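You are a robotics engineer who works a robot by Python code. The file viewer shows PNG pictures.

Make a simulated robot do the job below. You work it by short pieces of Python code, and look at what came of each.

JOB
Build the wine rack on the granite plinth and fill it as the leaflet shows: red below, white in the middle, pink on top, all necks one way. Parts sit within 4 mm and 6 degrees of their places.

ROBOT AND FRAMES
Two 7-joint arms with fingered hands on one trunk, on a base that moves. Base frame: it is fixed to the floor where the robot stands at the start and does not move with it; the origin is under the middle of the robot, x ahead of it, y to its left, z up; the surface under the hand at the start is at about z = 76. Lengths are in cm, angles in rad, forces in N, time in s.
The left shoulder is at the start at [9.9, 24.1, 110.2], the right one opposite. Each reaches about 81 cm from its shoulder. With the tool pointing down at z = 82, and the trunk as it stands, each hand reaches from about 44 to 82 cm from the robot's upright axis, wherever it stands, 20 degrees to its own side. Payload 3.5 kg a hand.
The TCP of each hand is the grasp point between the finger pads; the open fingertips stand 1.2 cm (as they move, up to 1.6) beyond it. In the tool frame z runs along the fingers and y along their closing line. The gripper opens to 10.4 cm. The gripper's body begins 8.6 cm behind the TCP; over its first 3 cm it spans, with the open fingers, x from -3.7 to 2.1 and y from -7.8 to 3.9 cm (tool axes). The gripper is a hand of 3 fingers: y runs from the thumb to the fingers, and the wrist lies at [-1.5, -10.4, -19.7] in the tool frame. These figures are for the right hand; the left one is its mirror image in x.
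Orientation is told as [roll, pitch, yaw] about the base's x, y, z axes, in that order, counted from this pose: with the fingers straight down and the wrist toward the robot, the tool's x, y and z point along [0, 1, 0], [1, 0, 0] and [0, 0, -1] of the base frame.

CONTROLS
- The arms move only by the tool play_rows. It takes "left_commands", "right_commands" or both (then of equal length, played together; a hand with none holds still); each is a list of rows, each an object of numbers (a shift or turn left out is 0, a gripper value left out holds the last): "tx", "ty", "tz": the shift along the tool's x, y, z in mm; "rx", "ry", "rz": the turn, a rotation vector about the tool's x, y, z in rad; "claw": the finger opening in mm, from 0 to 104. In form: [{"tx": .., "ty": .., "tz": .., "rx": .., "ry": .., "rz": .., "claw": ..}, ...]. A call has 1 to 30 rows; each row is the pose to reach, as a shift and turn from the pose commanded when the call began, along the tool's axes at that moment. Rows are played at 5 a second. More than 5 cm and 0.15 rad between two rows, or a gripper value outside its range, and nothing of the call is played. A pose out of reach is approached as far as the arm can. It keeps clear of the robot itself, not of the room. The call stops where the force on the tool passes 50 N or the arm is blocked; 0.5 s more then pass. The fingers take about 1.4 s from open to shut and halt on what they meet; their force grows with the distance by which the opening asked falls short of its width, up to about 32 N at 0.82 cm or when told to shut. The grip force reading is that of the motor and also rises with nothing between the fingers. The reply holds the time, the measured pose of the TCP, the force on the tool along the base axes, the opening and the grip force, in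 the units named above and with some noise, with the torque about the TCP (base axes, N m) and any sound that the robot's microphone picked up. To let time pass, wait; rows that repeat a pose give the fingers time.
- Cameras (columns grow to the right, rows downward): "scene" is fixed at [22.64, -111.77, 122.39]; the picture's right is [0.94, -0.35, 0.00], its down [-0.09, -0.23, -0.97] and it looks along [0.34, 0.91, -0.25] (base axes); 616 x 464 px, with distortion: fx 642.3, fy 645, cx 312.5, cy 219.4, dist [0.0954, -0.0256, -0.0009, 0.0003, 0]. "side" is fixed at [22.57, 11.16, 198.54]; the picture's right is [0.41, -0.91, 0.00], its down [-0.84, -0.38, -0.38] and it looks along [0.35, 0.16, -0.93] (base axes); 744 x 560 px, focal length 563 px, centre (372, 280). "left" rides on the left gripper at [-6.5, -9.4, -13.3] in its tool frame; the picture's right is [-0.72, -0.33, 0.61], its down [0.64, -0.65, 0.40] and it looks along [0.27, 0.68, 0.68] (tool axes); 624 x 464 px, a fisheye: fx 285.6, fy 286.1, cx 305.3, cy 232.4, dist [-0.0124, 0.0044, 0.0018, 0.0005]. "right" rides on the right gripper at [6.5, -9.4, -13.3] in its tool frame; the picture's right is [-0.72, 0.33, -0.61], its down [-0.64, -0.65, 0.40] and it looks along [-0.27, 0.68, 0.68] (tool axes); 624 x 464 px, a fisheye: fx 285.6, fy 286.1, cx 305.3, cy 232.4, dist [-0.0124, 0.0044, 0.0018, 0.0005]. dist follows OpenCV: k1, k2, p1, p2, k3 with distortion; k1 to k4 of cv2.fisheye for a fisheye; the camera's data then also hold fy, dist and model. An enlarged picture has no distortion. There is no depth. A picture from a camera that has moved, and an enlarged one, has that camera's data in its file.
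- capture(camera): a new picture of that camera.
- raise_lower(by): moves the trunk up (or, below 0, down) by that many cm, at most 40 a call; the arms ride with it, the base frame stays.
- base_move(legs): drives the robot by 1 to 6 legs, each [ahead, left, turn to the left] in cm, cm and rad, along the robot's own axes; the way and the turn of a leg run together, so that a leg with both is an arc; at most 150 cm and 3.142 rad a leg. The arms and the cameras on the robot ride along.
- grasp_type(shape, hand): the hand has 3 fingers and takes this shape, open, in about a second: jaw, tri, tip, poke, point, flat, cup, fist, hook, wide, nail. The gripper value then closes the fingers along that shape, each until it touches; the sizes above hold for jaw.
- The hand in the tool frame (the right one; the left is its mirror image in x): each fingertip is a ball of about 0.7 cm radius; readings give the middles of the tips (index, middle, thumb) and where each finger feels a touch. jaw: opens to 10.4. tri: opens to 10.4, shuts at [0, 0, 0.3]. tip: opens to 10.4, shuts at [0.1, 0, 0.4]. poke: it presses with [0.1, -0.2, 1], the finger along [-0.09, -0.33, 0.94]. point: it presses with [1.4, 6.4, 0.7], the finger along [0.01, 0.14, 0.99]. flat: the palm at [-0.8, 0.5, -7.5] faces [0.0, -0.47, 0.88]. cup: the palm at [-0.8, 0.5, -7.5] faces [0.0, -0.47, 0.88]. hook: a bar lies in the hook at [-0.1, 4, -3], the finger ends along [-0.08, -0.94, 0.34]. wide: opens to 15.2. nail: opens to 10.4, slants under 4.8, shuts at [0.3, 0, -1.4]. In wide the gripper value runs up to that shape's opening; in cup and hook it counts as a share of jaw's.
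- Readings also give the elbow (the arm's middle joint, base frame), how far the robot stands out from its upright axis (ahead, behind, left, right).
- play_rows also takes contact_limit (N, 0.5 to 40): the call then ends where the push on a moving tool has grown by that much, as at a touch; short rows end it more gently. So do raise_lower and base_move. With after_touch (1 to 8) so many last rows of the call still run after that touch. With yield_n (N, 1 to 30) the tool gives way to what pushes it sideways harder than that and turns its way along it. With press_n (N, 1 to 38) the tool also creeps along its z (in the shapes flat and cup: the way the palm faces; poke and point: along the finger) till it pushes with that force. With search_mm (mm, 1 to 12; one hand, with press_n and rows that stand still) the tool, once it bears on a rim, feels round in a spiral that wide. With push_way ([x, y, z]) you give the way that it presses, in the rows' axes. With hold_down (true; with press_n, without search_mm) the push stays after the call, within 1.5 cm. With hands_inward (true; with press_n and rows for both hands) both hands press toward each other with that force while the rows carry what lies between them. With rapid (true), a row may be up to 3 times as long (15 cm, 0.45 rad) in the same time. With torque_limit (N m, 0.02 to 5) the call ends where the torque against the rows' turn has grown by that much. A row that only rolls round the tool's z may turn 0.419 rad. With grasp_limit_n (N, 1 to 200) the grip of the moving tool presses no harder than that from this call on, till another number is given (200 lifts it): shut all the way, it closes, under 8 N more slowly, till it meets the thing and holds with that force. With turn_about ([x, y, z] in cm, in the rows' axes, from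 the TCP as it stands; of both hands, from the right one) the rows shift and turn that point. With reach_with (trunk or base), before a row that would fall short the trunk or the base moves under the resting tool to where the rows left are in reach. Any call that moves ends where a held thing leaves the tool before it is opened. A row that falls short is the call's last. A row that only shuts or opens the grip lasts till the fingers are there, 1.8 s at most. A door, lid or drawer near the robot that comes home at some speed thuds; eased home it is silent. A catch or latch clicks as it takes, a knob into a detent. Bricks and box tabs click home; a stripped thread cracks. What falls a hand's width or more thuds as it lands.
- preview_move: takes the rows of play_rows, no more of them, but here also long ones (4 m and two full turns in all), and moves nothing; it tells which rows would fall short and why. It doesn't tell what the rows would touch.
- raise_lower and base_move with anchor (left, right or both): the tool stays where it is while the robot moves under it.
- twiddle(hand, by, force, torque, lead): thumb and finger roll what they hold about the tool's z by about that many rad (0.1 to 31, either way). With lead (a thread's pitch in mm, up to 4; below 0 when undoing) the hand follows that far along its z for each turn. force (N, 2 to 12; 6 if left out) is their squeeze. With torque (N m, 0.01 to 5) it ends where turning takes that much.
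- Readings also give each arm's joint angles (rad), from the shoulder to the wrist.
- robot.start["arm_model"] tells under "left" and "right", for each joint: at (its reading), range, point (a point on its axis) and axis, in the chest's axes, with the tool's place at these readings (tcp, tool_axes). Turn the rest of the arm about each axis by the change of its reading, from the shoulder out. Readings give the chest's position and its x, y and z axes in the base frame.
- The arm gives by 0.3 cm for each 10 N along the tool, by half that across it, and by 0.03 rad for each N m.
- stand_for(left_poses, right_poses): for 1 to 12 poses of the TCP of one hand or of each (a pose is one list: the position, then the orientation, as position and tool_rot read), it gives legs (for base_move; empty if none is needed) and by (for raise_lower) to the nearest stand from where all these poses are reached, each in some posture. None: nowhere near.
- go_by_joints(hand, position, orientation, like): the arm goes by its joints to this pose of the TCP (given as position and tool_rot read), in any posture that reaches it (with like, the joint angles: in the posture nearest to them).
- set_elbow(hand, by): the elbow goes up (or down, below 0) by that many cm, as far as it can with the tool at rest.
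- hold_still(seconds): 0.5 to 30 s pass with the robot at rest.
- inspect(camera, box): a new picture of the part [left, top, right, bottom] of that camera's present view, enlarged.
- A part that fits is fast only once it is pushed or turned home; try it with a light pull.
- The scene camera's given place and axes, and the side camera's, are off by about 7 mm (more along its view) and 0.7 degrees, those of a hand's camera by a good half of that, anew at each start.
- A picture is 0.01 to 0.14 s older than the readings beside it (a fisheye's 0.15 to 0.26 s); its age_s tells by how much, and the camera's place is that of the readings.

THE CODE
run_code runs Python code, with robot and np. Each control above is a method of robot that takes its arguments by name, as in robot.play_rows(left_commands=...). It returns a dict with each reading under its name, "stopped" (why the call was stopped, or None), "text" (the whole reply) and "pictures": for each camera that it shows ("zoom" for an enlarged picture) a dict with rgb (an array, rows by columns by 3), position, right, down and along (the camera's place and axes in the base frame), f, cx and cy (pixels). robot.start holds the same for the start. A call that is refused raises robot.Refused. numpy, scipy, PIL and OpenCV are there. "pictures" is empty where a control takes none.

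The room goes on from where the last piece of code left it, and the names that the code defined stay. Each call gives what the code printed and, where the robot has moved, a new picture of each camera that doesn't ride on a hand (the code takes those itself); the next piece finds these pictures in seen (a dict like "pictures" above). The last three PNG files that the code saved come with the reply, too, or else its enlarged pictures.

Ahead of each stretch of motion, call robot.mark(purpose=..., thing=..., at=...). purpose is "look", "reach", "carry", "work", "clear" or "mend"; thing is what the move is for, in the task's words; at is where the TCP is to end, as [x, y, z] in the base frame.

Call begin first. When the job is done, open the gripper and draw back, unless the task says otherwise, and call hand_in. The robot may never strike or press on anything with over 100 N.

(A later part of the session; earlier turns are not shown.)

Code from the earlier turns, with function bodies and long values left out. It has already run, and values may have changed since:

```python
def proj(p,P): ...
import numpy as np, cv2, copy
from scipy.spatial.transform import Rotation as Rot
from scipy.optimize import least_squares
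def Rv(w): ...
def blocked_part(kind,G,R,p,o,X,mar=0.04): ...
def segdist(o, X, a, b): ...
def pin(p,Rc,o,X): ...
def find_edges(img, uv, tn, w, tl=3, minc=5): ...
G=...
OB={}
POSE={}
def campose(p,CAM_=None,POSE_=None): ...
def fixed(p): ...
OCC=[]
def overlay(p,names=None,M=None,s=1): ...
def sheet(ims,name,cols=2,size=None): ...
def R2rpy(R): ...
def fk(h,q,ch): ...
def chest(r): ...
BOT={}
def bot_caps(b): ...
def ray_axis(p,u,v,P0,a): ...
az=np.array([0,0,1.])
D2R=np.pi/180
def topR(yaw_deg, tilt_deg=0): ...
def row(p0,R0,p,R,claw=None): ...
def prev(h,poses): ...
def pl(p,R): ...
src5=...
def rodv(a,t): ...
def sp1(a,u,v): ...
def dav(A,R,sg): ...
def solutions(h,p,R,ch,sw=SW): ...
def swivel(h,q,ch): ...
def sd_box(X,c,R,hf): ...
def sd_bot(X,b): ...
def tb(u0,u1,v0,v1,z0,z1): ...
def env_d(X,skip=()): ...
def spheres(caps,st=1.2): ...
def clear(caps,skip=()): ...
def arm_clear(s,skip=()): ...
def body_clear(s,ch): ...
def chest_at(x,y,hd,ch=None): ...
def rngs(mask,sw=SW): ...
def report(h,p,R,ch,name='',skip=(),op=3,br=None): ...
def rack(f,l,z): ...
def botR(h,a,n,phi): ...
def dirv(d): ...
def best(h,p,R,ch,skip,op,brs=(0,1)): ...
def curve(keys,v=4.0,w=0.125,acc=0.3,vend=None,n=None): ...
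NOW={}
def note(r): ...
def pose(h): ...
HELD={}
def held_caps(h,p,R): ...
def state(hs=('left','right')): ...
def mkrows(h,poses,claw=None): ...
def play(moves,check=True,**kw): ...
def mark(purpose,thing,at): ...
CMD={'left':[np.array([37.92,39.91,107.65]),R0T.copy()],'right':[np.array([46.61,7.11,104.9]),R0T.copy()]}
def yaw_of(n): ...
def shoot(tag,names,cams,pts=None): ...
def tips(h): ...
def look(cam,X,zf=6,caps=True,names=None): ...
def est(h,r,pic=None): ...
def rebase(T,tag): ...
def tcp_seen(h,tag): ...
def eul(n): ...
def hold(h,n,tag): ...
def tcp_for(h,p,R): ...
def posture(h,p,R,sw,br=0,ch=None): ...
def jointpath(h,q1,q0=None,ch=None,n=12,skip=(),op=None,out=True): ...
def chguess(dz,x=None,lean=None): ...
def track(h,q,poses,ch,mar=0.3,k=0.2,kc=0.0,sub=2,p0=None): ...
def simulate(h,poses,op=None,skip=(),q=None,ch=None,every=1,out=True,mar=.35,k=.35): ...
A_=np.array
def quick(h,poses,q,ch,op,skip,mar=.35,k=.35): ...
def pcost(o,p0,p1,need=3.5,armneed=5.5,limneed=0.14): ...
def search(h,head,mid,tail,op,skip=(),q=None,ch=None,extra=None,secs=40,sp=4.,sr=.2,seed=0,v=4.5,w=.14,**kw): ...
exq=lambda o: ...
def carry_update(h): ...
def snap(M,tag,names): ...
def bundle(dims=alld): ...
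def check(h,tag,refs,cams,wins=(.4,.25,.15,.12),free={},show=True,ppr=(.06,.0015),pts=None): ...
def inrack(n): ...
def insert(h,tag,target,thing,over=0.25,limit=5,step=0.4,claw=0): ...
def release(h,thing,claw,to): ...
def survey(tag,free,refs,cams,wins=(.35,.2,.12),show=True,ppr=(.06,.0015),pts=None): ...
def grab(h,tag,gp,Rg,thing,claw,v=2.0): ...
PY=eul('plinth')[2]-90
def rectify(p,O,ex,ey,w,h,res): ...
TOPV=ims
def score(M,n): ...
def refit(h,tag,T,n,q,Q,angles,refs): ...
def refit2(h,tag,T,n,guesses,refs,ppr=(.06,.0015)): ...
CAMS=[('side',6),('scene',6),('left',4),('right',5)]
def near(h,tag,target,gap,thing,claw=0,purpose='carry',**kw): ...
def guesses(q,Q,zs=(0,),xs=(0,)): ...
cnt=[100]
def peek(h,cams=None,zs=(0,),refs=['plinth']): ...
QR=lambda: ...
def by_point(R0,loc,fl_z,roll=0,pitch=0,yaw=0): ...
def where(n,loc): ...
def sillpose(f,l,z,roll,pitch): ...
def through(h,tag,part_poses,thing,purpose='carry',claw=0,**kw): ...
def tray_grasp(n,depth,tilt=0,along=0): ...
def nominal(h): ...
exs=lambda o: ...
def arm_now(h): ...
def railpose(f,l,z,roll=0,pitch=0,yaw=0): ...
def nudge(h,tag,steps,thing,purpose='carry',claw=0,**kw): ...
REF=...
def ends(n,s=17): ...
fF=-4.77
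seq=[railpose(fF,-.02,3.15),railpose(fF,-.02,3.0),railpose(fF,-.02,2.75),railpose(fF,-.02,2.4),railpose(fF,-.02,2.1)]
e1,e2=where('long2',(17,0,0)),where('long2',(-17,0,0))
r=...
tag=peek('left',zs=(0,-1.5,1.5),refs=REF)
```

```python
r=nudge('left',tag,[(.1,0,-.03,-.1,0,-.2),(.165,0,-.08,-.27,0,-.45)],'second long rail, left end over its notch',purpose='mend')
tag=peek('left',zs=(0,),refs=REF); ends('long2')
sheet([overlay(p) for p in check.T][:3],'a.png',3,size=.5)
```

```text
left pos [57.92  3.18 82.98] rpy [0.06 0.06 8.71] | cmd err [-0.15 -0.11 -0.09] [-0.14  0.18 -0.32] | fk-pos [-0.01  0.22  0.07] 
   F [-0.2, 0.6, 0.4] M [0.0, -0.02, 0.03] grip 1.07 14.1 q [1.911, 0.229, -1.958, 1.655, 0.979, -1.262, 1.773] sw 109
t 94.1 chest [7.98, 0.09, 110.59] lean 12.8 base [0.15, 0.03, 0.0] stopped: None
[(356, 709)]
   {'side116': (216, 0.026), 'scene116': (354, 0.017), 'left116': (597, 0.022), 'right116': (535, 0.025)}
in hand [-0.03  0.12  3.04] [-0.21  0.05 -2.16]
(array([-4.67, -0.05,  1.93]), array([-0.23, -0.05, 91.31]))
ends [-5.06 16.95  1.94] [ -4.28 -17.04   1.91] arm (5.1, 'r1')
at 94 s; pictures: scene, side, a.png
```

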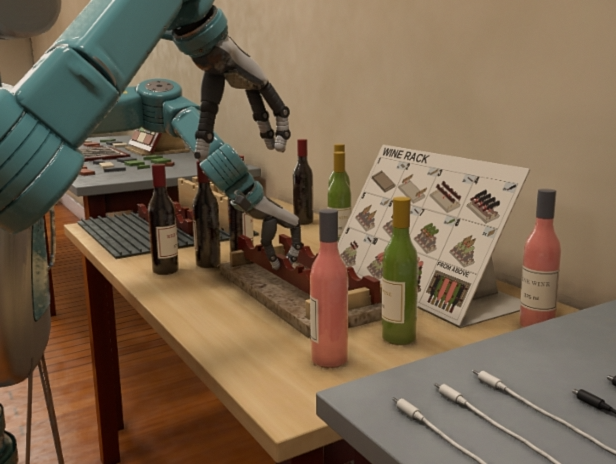

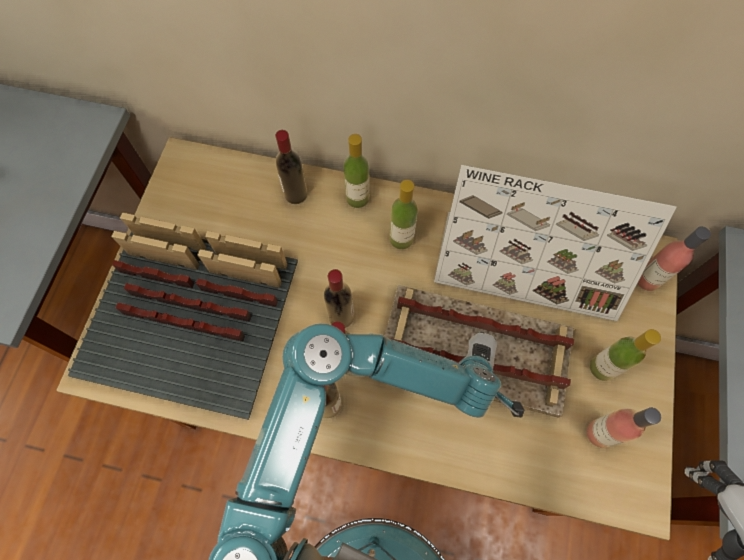

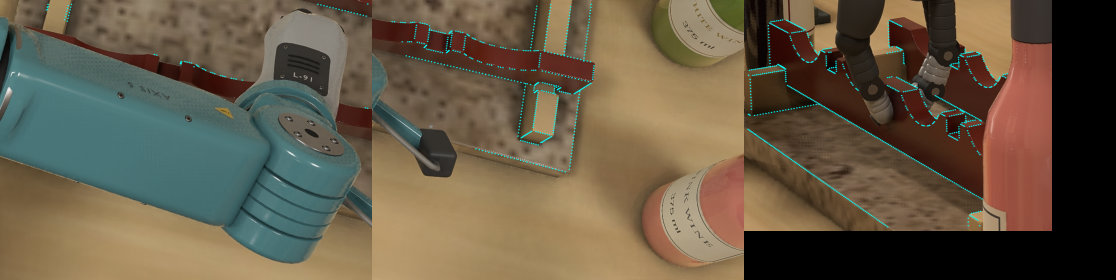

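```python
r=nudge('left',tag,[(-f,0.02,0) for f in(.08,.16,.24,.32,.39,.45,.51,.57,.63)],'second long rail, right end into its notch',purpose='work',press_n=3)
print([l for l in r['text'].split('\n') if not l.startswith(('left_','right_','chest','robot','stands','trunk'))])
n,q0,Q0=HELD['left']; cnt[0]+=1; tag=str(cnt[0]); carry_update('left'); T=shoot(tag,[n],CAMS); rebase(T,tag)
def guesses3(q,Q,zs=(0,),ys=(0,),xs=(0,)):
    c=A_([0,0,.3]); return [(c+Rv(A_([x,y,z])*D2R)@(q-c),Rv(A_([x,y,z])*D2R)@Q) for z in zs for y in ys for x in xs]
refit2('left',tag,T,n,guesses3(q0,Q0,(0,-1.5,1.5),(0,2)),REF); ends('long2')
sheet([overlay(p) for p in check.T][:3],'a.png',3,size=.6)
```

```text
left pos [57.42  3.16 82.68] rpy [0.06 0.06 8.71] | cmd err [0. 0. 0.] [0. 0. 0.] | fk-pos [-0.01  0.21 -0.12] 
   F [0.7, -0.4, -0.3] M [0.05, -0.03, 0.0] grip 1.04 14.3 q [1.902, 0.229, -1.962, 1.672, 0.963, -1.271, 1.794] sw 109
t 96.4 chest [7.98, 0.09, 110.59] lean 12.8 base [0.15, 0.03, 0.0] stopped: None
['clock: 96.4', "left joints allow a turn about the tool's z of: [1.047, -1.571]"]
[(409, 686), (411, 688), (407, 682), (410, 688), (407, 684), (408, 688)]
   {'side117': (194, 0.029), 'scene117': (372, 0.018), 'left117': (589, 0.019), 'right117': (523, 0.026)}
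in hand [0.04 0.1  2.99] [-0.06  1.29 -2.33]
(array([-5.21,  0.02,  1.49]), array([-0.07, -1.33, 91.48]))
ends [-5.65 17.    1.88] [ -4.77 -16.97   1.1 ] arm (4.8, 'r1')
at 96 s; pictures: scene, side, a.png
```

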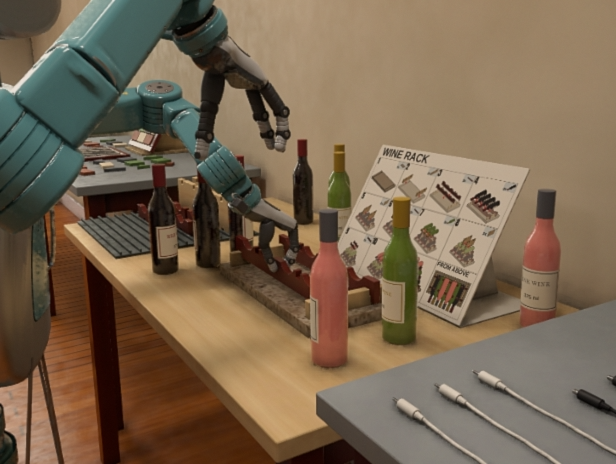

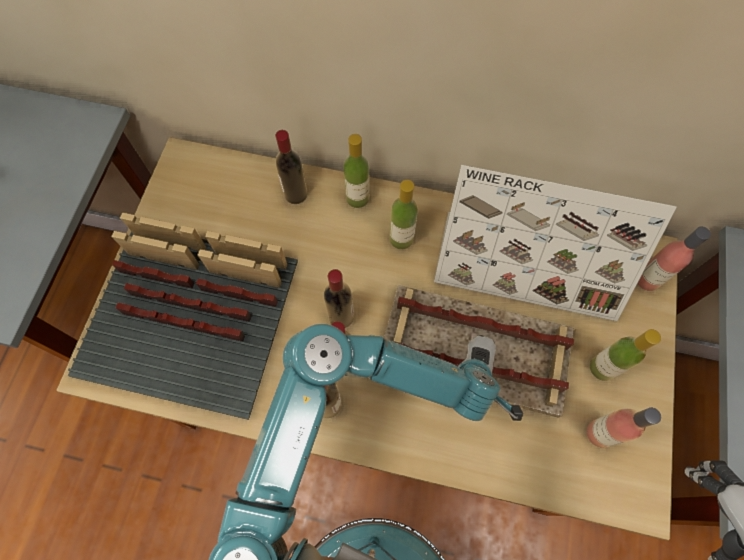

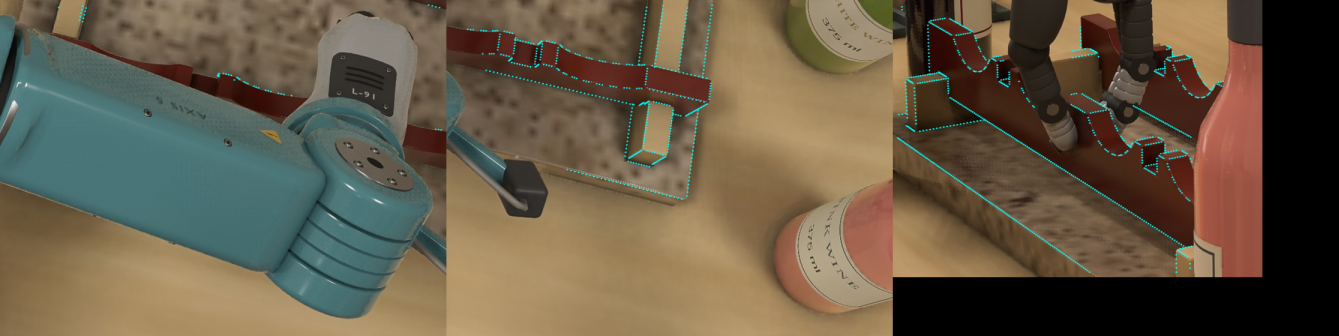

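```python
fs=(.1,.2,.3,.38,.44,.49,.54,.58,.58,.55,.52,.52,.52)
r=nudge('left',tag,[(f,0,0,0,0,-min(1,f/.44)*.6) for f in fs],'second long rail, left end into its notch',purpose='work',press_n=3.5)
def peek3(h,zs=(0,),ys=(0,),xs=(0,),cams=None,refs=None):
    n,q0,Q0=HELD[h]; cnt[0]+=1; tag=str(cnt[0]); carry_update(h); T=shoot(tag,[n],cams or CAMS); rebase(T,tag)
    refit2(h,tag,T,n,guesses3(q0,Q0,zs,ys,xs),refs or REF); return tag
tag=peek3('left',(0,1.2),(0,-1.5)); ends('long2')
sheet([overlay(p) for p in check.T][:3],'a.png',3,size=.6)
```

```text
left pos [57.99  3.35 81.69] rpy [0.06 0.   7.79] | cmd err [0. 0. 0.] [0. 0. 0.] | fk-pos [-0.09  0.04  0.11] 
   F [-1.0, -0.3, 1.3] M [0.02, 0.0, 0.02] grip 1.0 13.7 q [1.883, 0.23, -1.967, 1.649, 0.944, -1.243, 1.772] sw 109
t 99.4 chest [7.95, 0.09, 110.59] lean 12.8 base [0.15, 0.03, 0.0] stopped: None
[(450, 674), (451, 673), (452, 673), (451, 673)]
   {'side118': (211, 0.027), 'scene118': (338, 0.017), 'left118': (542, 0.018), 'right118': (505, 0.023)}
in hand [-0.01  0.09  2.95] [-0.44 -0.06 -1.84]
(array([-4.71,  0.01,  0.7 ]), array([-0.45,  0.05, 90.02]))
ends [-4.72 17.01  0.69] [ -4.71 -16.99   0.71] arm (4.3, 'r1')
at 99 s; pictures: scene, side, a.png
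```

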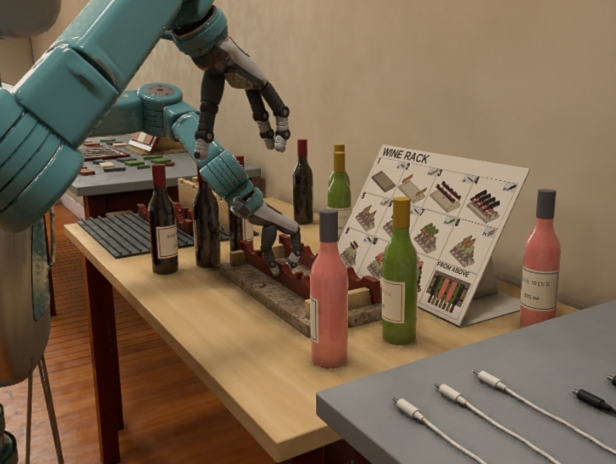

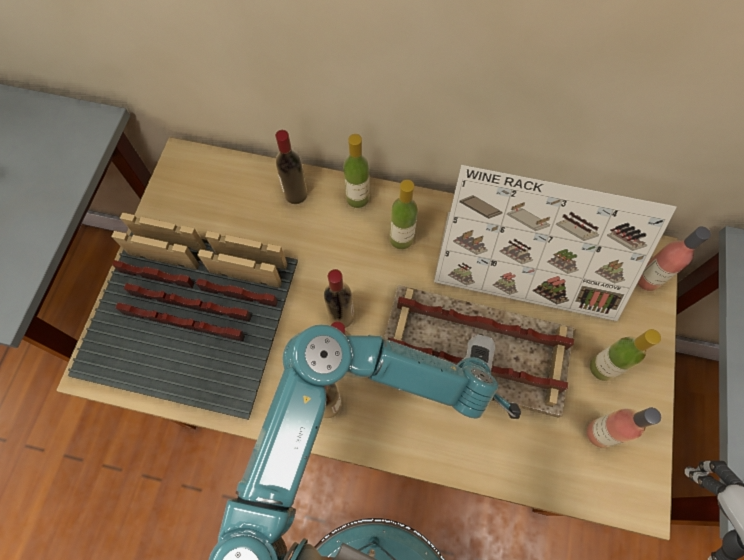

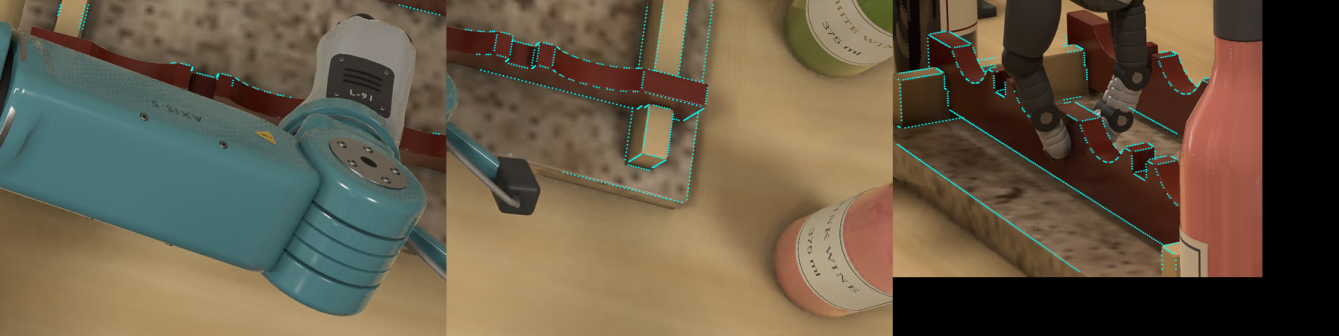

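```python
src8=r'''
BD=dict(r=2.86,rc=1.39,s0=19.2,s1=23.9)
def bframe(a):
    x=np.cross(a,[0.31,0.17,0.2]); x/=np.linalg.norm(x); return np.stack([x,np.cross(a,x),a],1)
def bsamples(p,n):
    b=BOT[n]; R,o=campose(p); F=bframe(b['a']); c=(o-b['p'])@F; rho=np.hypot(c[0],c[1]); ph=np.arctan2(c[1],c[0]); L=[]
    # entries: kind, s, angle, tangent(0 along, 1 round)
    for k,ss in((0,np.arange(1.2,13.4,.5)),(1,np.arange(19.6,23.6,.25))):
        r=BD['r'] if k==0 else BD['rc']
        if rho>r*1.05:
            for sg in(-1,1): L+=[(k,s,ph+sg*np.arccos(r/rho),0) for s in ss]
    half=np.arccos(min(1,BD['rc']/rho))
    for t in np.linspace(-.8,.8,9)*half: L+=[(2,0,ph+t,1),(3,0,ph+t,1)]
    if c[2]>BD['s1']: L+=[(3,0,ph+np.pi+t,1) for t in np.linspace(-.85,.85,11)*(np.pi-half)]
    L=np.array(L); X=bpts(L,b['p'],F,BD); Tn=np.where(L[:,3:]==0,b['a'],np.c_[-np.sin(L[:,2]),np.cos(L[:,2]),0*L[:,2]]@F.T)
    Hh,Ww=p['rgb'].shape[:2]; uv,z=pin(p,R,o,X); i=np.where((z>3)&(uv[:,0]>8)&(uv[:,0]<Ww-8)&(uv[:,1]>8)&(uv[:,1]<Hh-8))[0]
    for m,ob in OB.items():
        if len(i) and not ob.get('off'): i=i[~blocked_part(ob['kind'],G,ob['R'],ob['p'],o,X[i])]
    for a_,b_,r in sum([bot_caps(v) for k,v in BOT.items() if k!=n],[])+p.get('occ',[]):
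        if len(i): i=i[segdist(o,X[i],np.array(a_,float),np.array(b_,float))>r]
    if len(i) and c[2]<15:
        k=L[i,0]>0; hid=np.zeros(len(i),bool)
        if k.any(): hid[k]=segdist(o,X[i][k],b['p']+b['a'],b['p']+b['a']*13.5)<2.9
        i=i[~hid]
    if not len(i): return None
    tn=pin(p,R,o,X[i]+.1*Tn[i])[0]-uv[i]; ln=np.linalg.norm(tn,axis=1); tn/=ln[:,None]; nrm=np.c_[-tn[:,1],tn[:,0]]
    J=np.stack([pin(p,R,o,X[i]+0.1*e)[0]-uv[i] for e in np.eye(3)],2)*10; sc=np.linalg.norm((J*nrm[:,:,None]).sum(1),axis=1)
    return dict(p=p,n=n,L=L[i],uv=uv[i],tn=tn,sc=sc,tl=np.clip(ln*1.5,1,4))
def bpts(L,p,F,D):
    k=L[:,0]; r=np.where(k==0,D['r'],D['rc']); s=np.where(k==2,D['s0'],np.where(k==3,D['s1'],L[:,1]))
    return p+np.c_[r*np.cos(L[:,2]),r*np.sin(L[:,2]),s]@F.T
def bfit(pics,names,wins=(.5,.3,.15,.12),upright=False,dims=(),verbose=True):
    for win in wins:
        M=[]
        for p in pics:
            if '_f' not in p: p['_f']=p['rgb'].astype(np.float32)
            for n in names:
                s=bsamples(p,n)
                if s is None: continue
                q,nr,ok,g=find_edges(p['_f'],s['uv'],s['tn'],np.maximum(win*s['sc'],2.),s['tl'],2.5)
                if ok.any(): M.append(dict(p=p,n=n,L=s['L'][ok],q=q[ok],nr=nr[ok],sc=s['sc'][ok],cam=campose(p)))
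        Fs={n:bframe(BOT[n]['a']) for n in names}; m=2 if upright else 5
        def un(x):
            B={}
            for j,n in enumerate(names):
                d=x[j*m:j*m+m]
                if upright: B[n]=(BOT[n]['p']+np.r_[d,0],Fs[n])
                else:
                    F=Fs[n]@Rv([d[3]/10,d[4]/10,0]); B[n]=(BOT[n]['p']+Fs[n][:,2]*10+d[:3]-F[:,2]*10,F)
            D=dict(BD); D.update({k:BD[k]+v for k,v in zip(dims,x[len(names)*m:])}); return B,D
        def res(x,raw=False):
            B,D=un(x); r=[((pin(t['p'],*t['cam'],bpts(t['L'],*B[t['n']],D))[0]-t['q'])*t['nr']).sum(1)/t['sc'] for t in M]
            if raw: return r
            v=np.concatenate(r+[[0]])/.04; return np.r_[np.sign(v)*np.sqrt(np.log1p(v*v))*.5,x/1.5]
        s=least_squares(res,np.zeros(len(names)*m+len(dims)),max_nfev=20,ftol=1e-4); B,D=un(s.x); rr=res(s.x,True); BD.update(D)
        for n in names: BOT[n].update(p=B[n][0],a=B[n][1][:,2])
    sd=np.sqrt(np.diag(np.linalg.inv(s.jac.T@s.jac))); out={}
    for j,n in enumerate(names):
        st={}
        for t,v in zip(M,rr):
            if t['n']==n: st.setdefault(t['p']['cam'],[]).append(v)
        out[n]=sum(int((abs(np.concatenate(v))<.05).sum()) for v in st.values())
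        if verbose: print(n,BOT[n]['p'],BOT[n]['a'],'sd',sd[j*m:j*m+m],{k:(int((abs(np.concatenate(v))<.05).sum()),len(np.concatenate(v))) for k,v in st.items()})
    OCC[:]=sum([bot_caps(b) for b in BOT.values()],[])
    return out
def bot_pts(n):
    b=BOT[n]; F=bframe(b['a']); return np.array([b['p']+F@[r*np.cos(t),r*np.sin(t),s] for s,r in((0,3),(4,3),(8,3),(12,3),(16,2.3),(20,1.6),(24,1.6)) for t in np.linspace(0,6.28,6,endpoint=False)])
def boverlay(p,names):
    im=p['rgb'].copy()
    for n in names:
        s=bsamples(p,n)
        if s:
            for u in s['uv']: cv2.circle(im,(int((u[0]-.5)*8),int((u[1]-.5)*8)),10,(0,255,255),-1,cv2.LINE_AA,3)
    return im
'''
open('bot.py','w').write(src8); exec(src8)
for b in BOT.values(): b['p'][2]=76.1
cnt[0]+=1; tag2=str(cnt[0])
TB=shoot(tag2,[],[('side',3.5),('scene',3.5),('right',3)],pts=np.concatenate([bot_pts(n) for n in BOT])); rebase(TB,tag2)
POSE['right'+tag2]=POSE['right'+tag].copy()
bfit(TB,list(BOT),upright=True,dims=('r','rc','s0','s1')); print(BD)
ims=[boverlay(p,list(BOT)) for p in TB]; print(len(ims)); sheet(ims[:6],'a.png',3,size=.7); sheet(ims[6:12],'b.png',3,size=.7)
```

```text
r1 [38.6  28.69 76.1 ] [0. 0. 1.] sd [0.01 0.06] {'scene': (85, 110), 'right': (62, 110)}
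r2 [48.54 29.31 76.1 ] [0. 0. 1.] sd [0.02 0.1 ] {'side': (1, 3), 'scene': (17, 30), 'right': (3, 24)}
r3 [57.56 34.44 76.1 ] [0. 0. 1.] sd [0.02 0.01] {'side': (97, 116), 'scene': (23, 30), 'right': (7, 8)}
r4 [81.78 58.45 76.1 ] [0. 0. 1.] sd [0.01 0.02] {'side': (78, 105), 'scene': (96, 131), 'right': (36, 102)}
g1 [87.17 44.04 76.1 ] [0. 0. 1.] sd [0.02 0.02] {'side': (81, 111), 'scene': (19, 29), 'right': (80, 119)}
g2 [81.25 29.72 76.1 ] [0. 0. 1.] sd [0.01 0.01] {'side': (92, 108), 'scene': (57, 79), 'right': (139, 222)}
g3 [ 70.45 -22.85  76.1 ] [0. 0. 1.] sd [0.01 0.01] {'side': (101, 119), 'scene': (89, 112), 'right': (57, 93)}
p1 [ 56.62 -26.16  76.1 ] [0. 0. 1.] sd [0.01 0.01] {'side': (84, 111), 'scene': (93, 111), 'right': (81, 114)}
p2 [ 95.14 -26.74  76.1 ] [0. 0. 1.] sd [0.01 0.01] {'side': (91, 103), 'scene': (100, 106)}
{'r': np.float64(2.8920313485217806), 'rc': np.float64(1.3841295296090155), 's0': np.float64(19.19317849879393), 's1': np.float64(23.710758148131195)}
13
at 99 s; pictures: a.png, b.png
```

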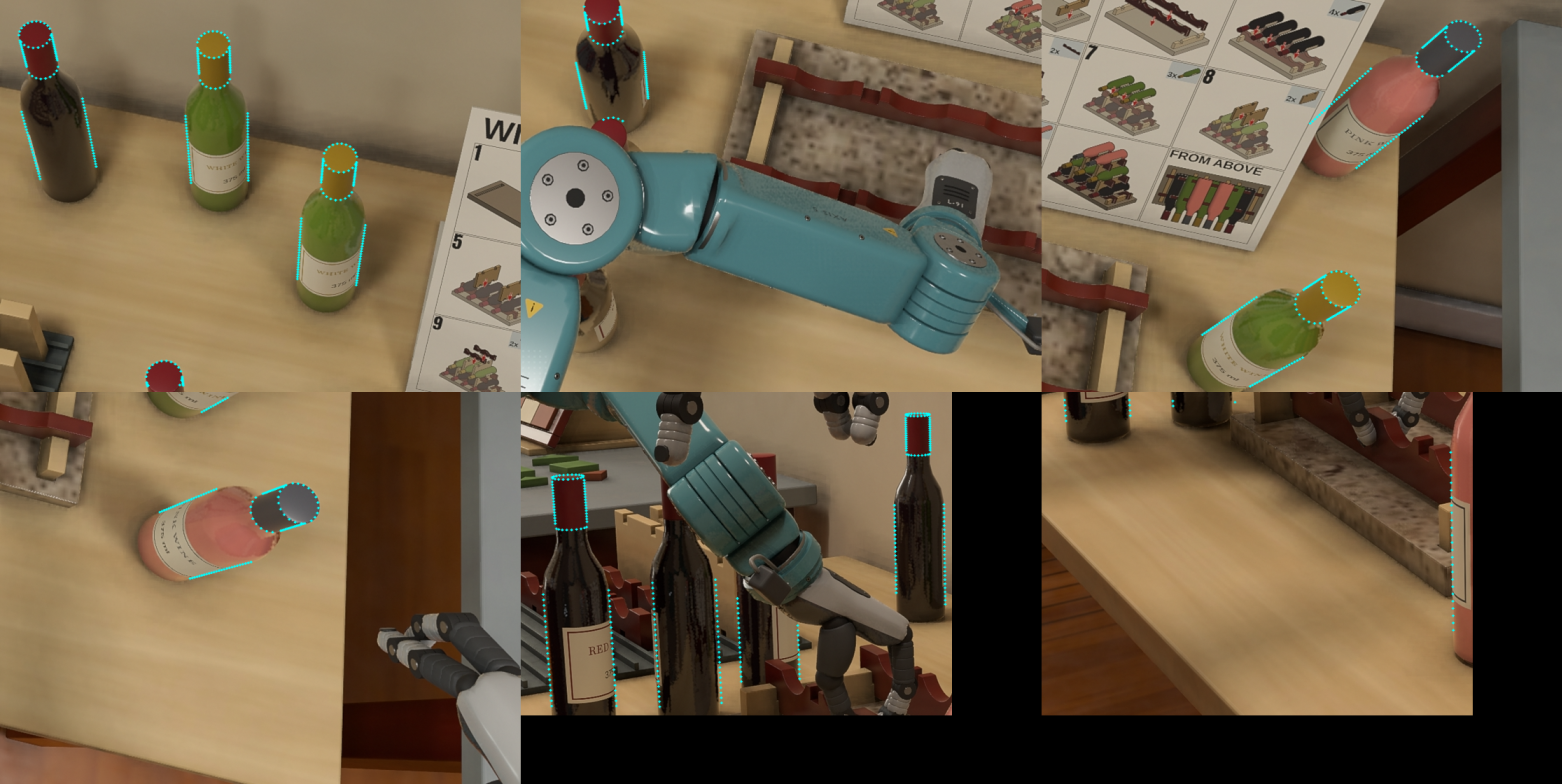

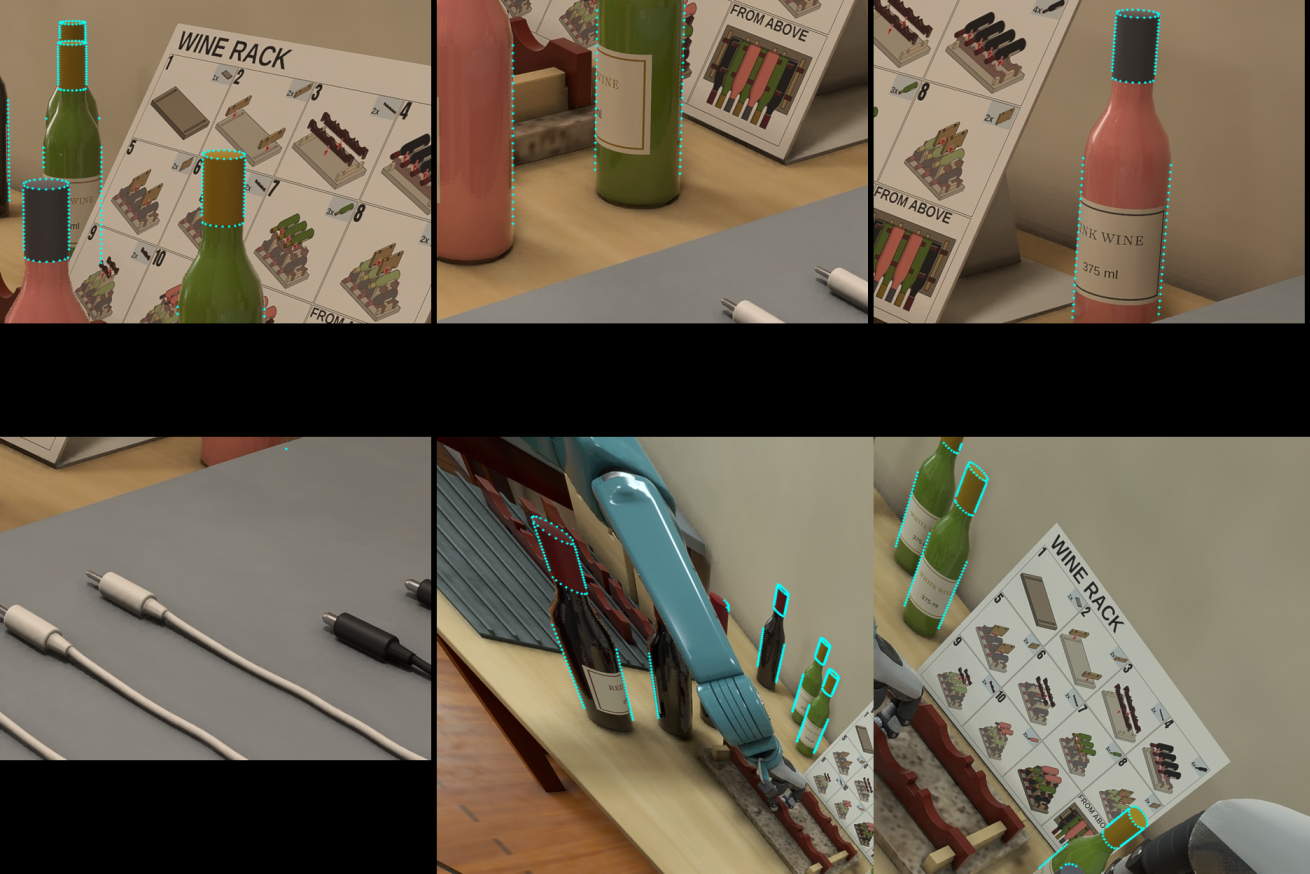

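```python
p=look('scene',rack(-10,-20,-1),6); f=fixed(p); im=p['rgb'].copy()
for z in(0,-2,-2.2,-2.4): print(z,proj(f,rack(-9.98,-20.01,z)))
b=BOT['p1']; d=f['position']-b['p']; d[2]=0; d/=np.linalg.norm(d)
p2=look('scene',b['p']+[0,0,2],6); f2=fixed(p2)
for z,r_ in((76.1,2.55),(75.9,2.55),(76.3,2.89),(76.5,2.89)): print(z,r_,proj(f2,np.r_[b['p'][:2],z]+d*r_))
u,v=proj(f,rack(-9.98,-20.01,-1))[0]; u2,v2=proj(f2,np.r_[b['p'][:2],76]+d*2.7)[0]
c1=cv2.resize(p['rgb'][int(v)-60:int(v)+60,int(u)-60:int(u)+60],None,fx=5,fy=5,interpolation=cv2.INTER_CUBIC); print('crop1 origin',int(u)-60,int(v)-60)
c2=cv2.resize(p2['rgb'][int(v2)-80:int(v2)+40,int(u2)-120:int(u2)+40],None,fx=5,fy=5,interpolation=cv2.INTER_CUBIC); print('crop2 origin',int(u2)-120,int(v2)-80)
sheet([c1,c2],'a.png')
g=TOPV[1].astype(float).mean(2)
for name,x0,x1 in(('plinth',95,115),('pink',365,400),('green',452,478),('sill',128,146)):
    pr=g[:,x0:x1].mean(1); mins=[i for i in range(150,750) if pr[i]==pr[i-3:i+4].min() and pr[i]<min(pr[i-7:i].max(),pr[i+1:i+8].max())-6]
    print(name,[round(i+.5*(pr[i-1]-pr[i+1])/(pr[i-1]-2*pr[i]+pr[i+1]),1) for i in mins])
```

```text
0 [[310.73 200.54]]
-2 [[311.77 266.22]]
-2.2 [[311.87 272.75]]
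-2.4 [[311.98 279.28]]
76.1 2.55 [[309.29 345.43]]
75.9 2.55 [[309.35 352.58]]
76.3 2.89 [[309.29 344.38]]
76.5 2.89 [[309.23 337.2 ]]
crop1 origin 251 173
crop2 origin 189 271
plinth [np.float64(189.9), np.float64(301.0), np.float64(486.8), np.float64(573.6)]
pink [np.float64(189.9), np.float64(216.9), np.float64(242.2), np.float64(250.6), np.float64(620.5), np.float64(706.0)]
green [np.float64(190.0), np.float64(242.9), np.float64(250.8), np.float64(276.1), np.float64(302.0), np.float64(461.7), np.float64(487.8), np.float64(619.4), np.float64(707.2)]
sill [np.float64(189.9), np.float64(216.2), np.float64(275.9), np.float64(301.6), np.float64(461.8), np.float64(487.6), np.float64(547.0), np.float64(573.5)]
at 99 s; pictures: a.png
```

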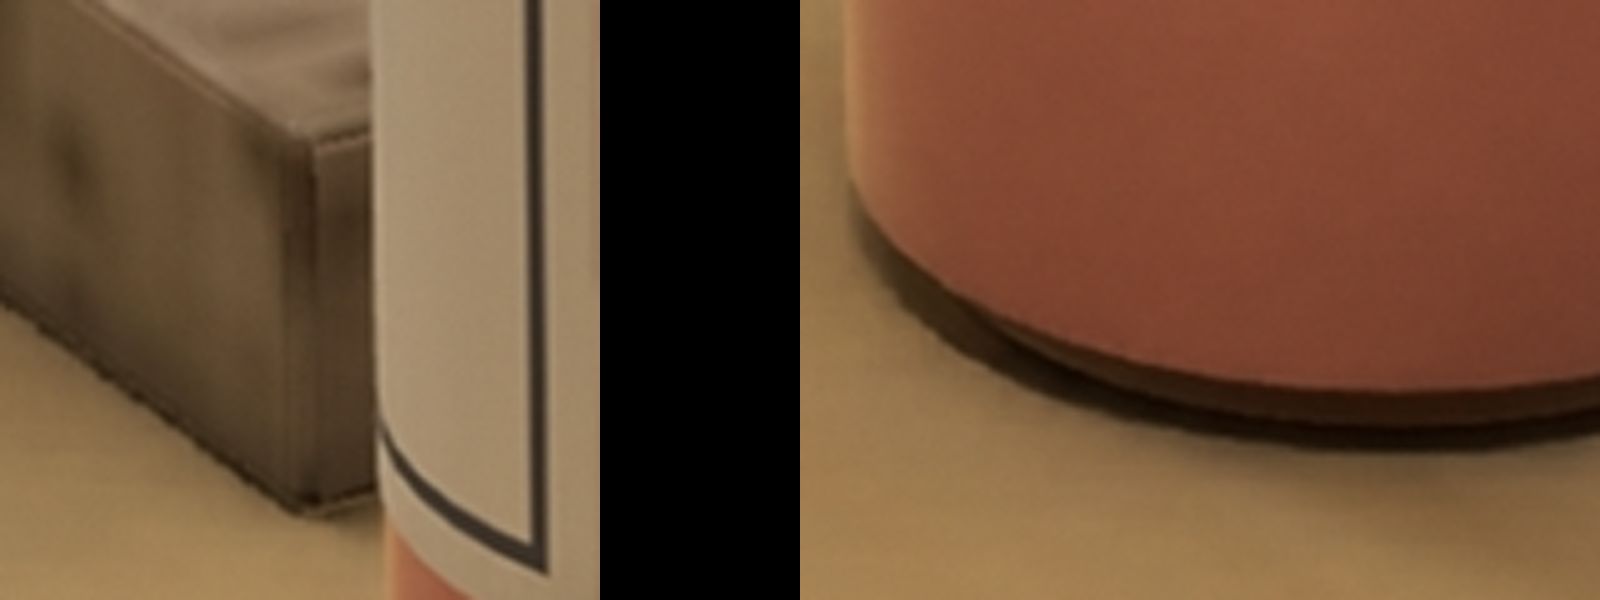

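```python
TZ=75.82
for b in BOT.values(): b['p'][2]=TZ
BD.update(s0=19.47,s1=23.99); BOT['r2']['p'][:2]=[48.45,29.7]
src5=src5.replace("cyl(0,14.8,2.87),cyl(14,16.5,2.3)),cyl(15,23.8,1.42)","cyl(0,15.0,2.9),cyl(14,16.7,2.3)),cyl(15,24,1.42)")
import re
exec(src5[src5.index('def sd_bot'):src5.index('RT=Rz')])
ch=chest(NOW); SG=9.4
for n,sk in[('r1',()),('r2',('r1',)),('r3',('r1','r2'))]:
    print(n)
    for phi in(15,30):
        for psi in range(-130,1,15):
            R=botR('left',az,dirv(psi),phi); b=best('left',BOT[n]['p']+[0,0,SG],R,ch,sk+(n,'long2'),7.6,brs=(0,2))
            if b and b[0]>0 and b[2]: print('   phi',phi,'psi',psi,'hand %.1f d %.0f'%b[:2],b[2])
ZB=0.69+G['Hr']-G['cd']+2.89; print(ZB)
for l in(-12.77,-4.26,4.26,12.77):
    for phi in(15,30): print(l,phi,best('left',rack(7.2-SG,l,ZB),botR('left',-dirv(PY),-az,phi),ch,('r1','long1','long2')+(('r2',) if l>-10 else ())+(('r3',) if l>0 else ()),5.8,brs=(0,2)))
```

```text
r1
   phi 15 psi -85 hand 1.4 d 35 {0: [(0, 90)], 2: [(125, 175)]}
   phi 15 psi -70 hand 1.6 d 31 {0: [(-5, 90), (105, 110)], 2: [(125, 175)]}
   phi 15 psi -55 hand 2.2 d 27 {0: [(20, 110)], 2: [(135, 175)]}
   phi 30 psi -85 hand 1.2 d 32 {0: [(0, 100)], 2: [(105, 105), (120, 175)]}
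   phi 30 psi -70 hand 1.6 d 27 {0: [(-10, 100)], 2: [(105, 175)]}
r2
   phi 15 psi -70 hand 1.0 d 37 {0: [(-15, 85), (100, 120)], 2: [(125, 175)]}
   phi 15 psi -55 hand 1.9 d 32 {0: [(-10, 80), (95, 120)], 2: [(130, 175)]}
   phi 15 psi -40 hand 2.2 d 29 {0: [(0, 75), (110, 120)], 2: [(150, 165)]}
   phi 15 psi -25 hand 3.0 d 27 {0: [(0, 65), (110, 120)]}
   phi 15 psi -10 hand 4.0 d 28 {0: [(-10, 55)]}
   phi 30 psi -70 hand 0.8 d 34 {0: [(-15, 100), (110, 110)], 2: [(115, 170)]}
   phi 30 psi -55 hand 1.9 d 29 {0: [(-15, 100)], 2: [(125, 170)]}
r3
   phi 15 psi -85 hand 3.0 d 50 {0: [(-15, 80), (115, 130)]}
   phi 15 psi -70 hand 4.5 d 45 {0: [(-15, -15), (25, 80), (105, 125)], 2: [(145, 175)]}
   phi 15 psi -55 hand 6.2 d 41 {0: [(15, 125)], 2: [(140, 170)]}
   phi 15 psi -40 hand 7.1 d 37 {0: [(-15, 75), (100, 120)], 2: [(140, 165)]}
   phi 15 psi -25 hand 7.1 d 35 {0: [(-15, 70), (105, 120)], 2: [(150, 155)]}
   phi 15 psi -10 hand 7.1 d 34 {0: [(-10, 60), (100, 120)]}
   phi 30 psi -100 hand 2.6 d 53 {0: [(-15, 95)]}
   phi 30 psi -85 hand 4.6 d 48 {0: [(-15, 95), (125, 125)], 2: [(135, 170)]}
   phi 30 psi -70 hand 5.8 d 43 {0: [(-15, 100), (110, 115)], 2: [(125, 170)]}
   phi 30 psi -55 hand 7.2 d 38 {0: [(-15, 100), (115, 115)], 2: [(120, 165)]}
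   phi 30 psi -40 hand 7.2 d 35 {0: [(-15, 100)], 2: [(125, 160)]}
   phi 30 psi -25 hand 7.2 d 33 {0: [(-15, 90)], 2: [(125, 150)]}
   phi 30 psi -10 hand 7.2 d 33 {0: [(-15, 80), (115, 120)], 2: [(130, 140)]}
6.21448674009986
-12.77 15 (1.8, np.float64(53.208547159056344), {0: [(10, 140)]})
-12.77 30 (1.7, np.float64(49.57742845203625), {0: [(10, 145)]})
-4.26 15 (4.8, np.float64(48.75496164680875), {0: [(-5, 140)]})
-4.26 30 (4.7, np.float64(44.764028039498896), {0: [(-5, 140)]})
4.26 15 (4.8, np.float64(45.4698259101422), {0: [(-15, 135)]})
4.26 30 (4.7, np.float64(41.16159605066221), {0: [(-15, 135)]})
12.77 15 (2.0, np.float64(43.62628178865246), {0: [(0, 130)], 2: [(120, 120)]})
12.77 30 (2.0, np.float64(39.115526122527875), {0: [(-15, 125)], 2: [(120, 125)]})
at 99 s; pictures: none, as the robot has not moved
```

```python
HELD.pop('left',None); CMD['left']=list(tcp_seen('left',tag)); p0,R0=CMD['left']
def bot_grasp(h,n,psi,phi,s=SG): return BOT[n]['p']+[0,0,s],botR(h,az,dirv(psi),phi)
def bot_hold(h,n,t,R):
    b=BOT[n]; HELD[h]=(n,(b['p']-t)@R,R.T@bframe(b['a']))
def bot_target(h,l,z,f=7.2,yaw=0,pitch=0):
    """TCP pose that lays the held bottle at this place, with the closing line level"""
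    n,q,Q=HELD[h]; a=Q[:,2]; y=A_([0,1.,0]); y=y-(y@a)*a; y/=np.linalg.norm(y)
    aw=QR()@Rot.from_euler('yz',[pitch,yaw],degrees=True).as_matrix()@A_([-1.,0,0]); yw=np.cross(aw,az)*(-1 if h=='left' else 1); yw/=np.linalg.norm(yw)
    R=np.stack([aw,yw,np.cross(aw,yw)],1)@np.stack([a,y,np.cross(a,y)],1).T
    return rack(f,l,z)-R@q,R
gb,Rb=bot_grasp('left','r1',-68,25); pre=gb-dirv(-68)*3+[0,0,4]
head=[(p0,R0),(p0+[0,0,13],R0)]; tail=[(pre-dirv(-68)*3+[0,0,9],Rb),(pre,Rb)]
def mixR(R1,R2,u): return R1@Rv(Rot.from_matrix(R1.T@R2).as_rotvec()*u)
mid=[(A_([52,10,108.]),mixR(R0,Rb,.25)),(A_([44,26,113.]),mixR(R0,Rb,.55)),(A_([36,38,107.]),mixR(R0,Rb,.85))]
K=search('left',head,mid,tail,7.6,skip=('tray','long2'),secs=45,armneed=4.2,need=3.5,limneed=.12,v=4.6)
reach=curve(K,v=4.6,w=.14); q=simulate('left',reach,every=2,op=7.6); print(simulate.W)
q=simulate('left',curve([(pre,Rb),(gb,Rb)],v=2),q=q,op=7.6,every=2); print(simulate.W)
bot_hold('left','r1',gb,Rb); tp,tR=bot_target('left',-1.5*G['pitch'],ZB); print(tp,np.degrees(R2rpy(tR))); hov=tp+[0,0,3]
hd=[(gb,Rb),(gb+[0,0,6],Rb)]; tl=[(hov+[0,0,8],tR),(hov,tR)]
md=[(A_([36,24,98.]),mixR(Rb,tR,.1)),(A_([44,8,102.]),mixR(Rb,tR,.5)),(A_([56,-6,100.]),mixR(Rb,tR,.9))]
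K2=search('left',hd,md,tl,5.8,skip=('tray',),q=q,secs=45,armneed=5,need=4,limneed=.12,v=4.2,w=.13)
path=curve(K2,v=4.2,w=.13); simulate('left',path,q=q,every=2,op=5.8); print(simulate.W)
HELD.pop('left')
```

```text
cost 8.1 -> 4.6 in 108 rounds
   via [ 45.7  22.  100.2] [-24.   0.   8.]
   via [ 42.4  28.8 109.2] [-28.   2.  15.]
   via [42.6 37.6 96.5] [-63.   1.   9.]
1 [57.9  3.3 82.8] sw 108 [ 1.9   0.23 -1.96  1.66  0.96 -1.25  1.76] (4.8, 'r1') (2.8, 'long2') 
3 [57.2  4.3 88.5] sw 108 [ 2.01  0.31 -1.89  1.75  1.06 -1.3   1.72] (8.1, 'r1') (5.2, 'long2') 
5 [54.1  9.2 95.2] sw 104 [ 2.14  0.58 -1.81  2.02  1.14 -1.31  1.72] (12.7, 'r1') (10.9, 'long2') 
7 [49.8 16.  99.2] sw 97 [ 2.22  0.96 -1.76  2.27  1.22 -1.25  1.65] (13.5, 'r1') (8.9, 'r2') 
9 [ 45.5  22.9 102.9] sw 85 [ 2.31  1.34 -1.69  2.39  1.41 -1.21  1.45] (15.8, 'r1') (3.5, 'r2') 
11 [ 42.8  30.  105.3] sw 72 [ 2.36  1.7  -1.65  2.34  1.66 -1.15  1.16] (19.4, 'r1') (3.6, 'r2') 
13 [ 42.   34.2 101. ] sw 74 [ 2.31  1.98 -1.84  2.24  1.89 -0.88  0.76] (18.8, 'r1') (2.3, 'r1') 
15 [38.1 34.6 96.7] sw 75 [ 2.3   2.3  -2.04  2.34  1.98 -0.69  0.54] (19.5, 'r1') (3.9, 'r1') 
17 [37.3 32.2 91.4] sw 81 [ 2.24  2.36 -2.26  2.39  1.87 -0.48  0.46] (16.2, 'tray') (1.8, 'r1') 
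19 [37.5 31.5 89.2] sw 85 [ 2.23  2.33 -2.36  2.37  1.87 -0.39  0.39] (14.1, 'tray') (1.3, 'r1') 
{'arm': (4.8, 'r1'), 'hand': (1.3, 'r1'), 'held': (99, ''), 'short': 0, 'lim': 0.12, 'sw': 86, 'n': 19}
1 [37.5 31.3 89. ] sw 86 [ 2.21  2.31 -2.37  2.37  1.89 -0.36  0.38] (13.9, 'tray') (1.2, 'r1') 
3 [38.  30.2 87.4] sw 90 [ 2.2   2.25 -2.46  2.36  1.87 -0.25  0.36] (12.3, 'tray') (0.8, 'r1') 
5 [38.4 29.1 85.8] sw 99 [ 2.13  2.11 -2.53  2.35  2.27 -0.07 -0.05] (10.7, 'tray') (0.6, 'r1') 
7 [38.6 28.7 85.2] sw 102 [ 2.09  2.06 -2.54  2.35  2.83 -0.02 -0.86] (10.8, 'tray') (0.2, 'r1') SHORT 1.1 0.27
{'arm': (10.7, 'tray'), 'hand': (0.2, 'r1'), 'held': (99, ''), 'short': np.float64(3.8), 'lim': 0.03, 'sw': 103, 'n': 7}
[62.65 -8.88 84.33] [ 25.     0.   -80.35]
cost 101.9 -> 14.6 in 58 rounds
   via [38.3 25.1 85.7] [-22. -29. -37.]
   via [38.8 20.6 91.9] [-15. -13. -54.]
   via [50.8  0.7 93.1] [ -5. -18. -64.]
1 [38.6 28.7 86.1] sw 101 [ 2.09  2.07 -2.52  2.36  2.73 -0.03 -0.49] (11.1, 'tray') (2.5, 'r2') (-0.3, 'table') 
3 [38.6 28.2 88.7] sw 101 [ 1.98  2.04 -2.34  2.39  2.6  -0.09 -0.4 ] (13.0, 'tray') (2.5, 'r2') (2.4, 'table') 
5 [38.5 27.3 89. ] sw 98 [ 2.04  2.01 -2.32  2.35  2.51 -0.21 -0.49] (13.3, 'tray') (1.8, 'r2') (2.5, 'r2') 
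7 [38.5 26.4 88.6] sw 97 [ 2.1   1.95 -2.33  2.32  2.47 -0.31 -0.64] (13.5, 'tray') (1.9, 'r2') (1.4, 'r2') 
9 [38.5 25.2 88.1] sw 98 [ 2.1   1.85 -2.31  2.3   2.43 -0.38 -0.77] (14.5, 'tray') (2.8, 'r2') (0.6, 'r2') 
11 [38.6 23.7 88.4] sw 98 [ 2.05  1.74 -2.19  2.3   2.28 -0.44 -0.73] (14.4, 'r2') (4.8, 'r2') (0.3, 'r2') 
13 [40.2 19.1 90.7] sw 96 [ 2.08  1.48 -2.06  2.32  1.99 -0.51 -0.37] (8.5, 'r2') (5.1, 'r2') (2.8, 'r2') 
15 [44.2 12.  92.2] sw 102 [ 2.13  1.12 -2.05  2.23  1.81 -0.42 -0.06] (4.6, 'r2') (4.9, 'r2') (4.5, 'long2') 
17 [49.   5.1 93. ] sw 108 [ 2.15  0.79 -2.03  2.05  1.68 -0.36  0.1 ] (7.7, 'r2') (9.0, 'r2') (3.9, 'long2') 
19 [54.4 -1.2 93.8] sw 112 [ 2.14  0.49 -1.99  1.78  1.67 -0.42  0.05] (11.8, 'r2') (9.8, 'long2') (5.9, 'long2') 
21 [59.8 -6.4 93.4] sw 115 [ 2.1   0.21 -1.96  1.46  1.69 -0.53 -0.15] (12.6, 'r2') (8.9, 'long2') (6.8, 'long1') 
23 [62.5 -8.7 89.5] sw 117 [ 2.02  0.06 -2.01  1.28  1.63 -0.52 -0.23] (10.9, 'r2') (5.2, 'long2') (3.5, 'long1') 
25 [62.6 -8.9 87.3] sw 118 [ 1.99  0.04 -2.04  1.25  1.59 -0.48 -0.21] (10.1, 'r2') (3.1, 'long2') (1.4, 'long2') 
{'arm': (4.6, 'r2'), 'hand': (1.7, 'r2'), 'held': (-0.3, 'table'), 'short': 0, 'lim': 0.05, 'sw': 118, 'n': 25}
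at 99 s; pictures: none, as the robot has not moved
```

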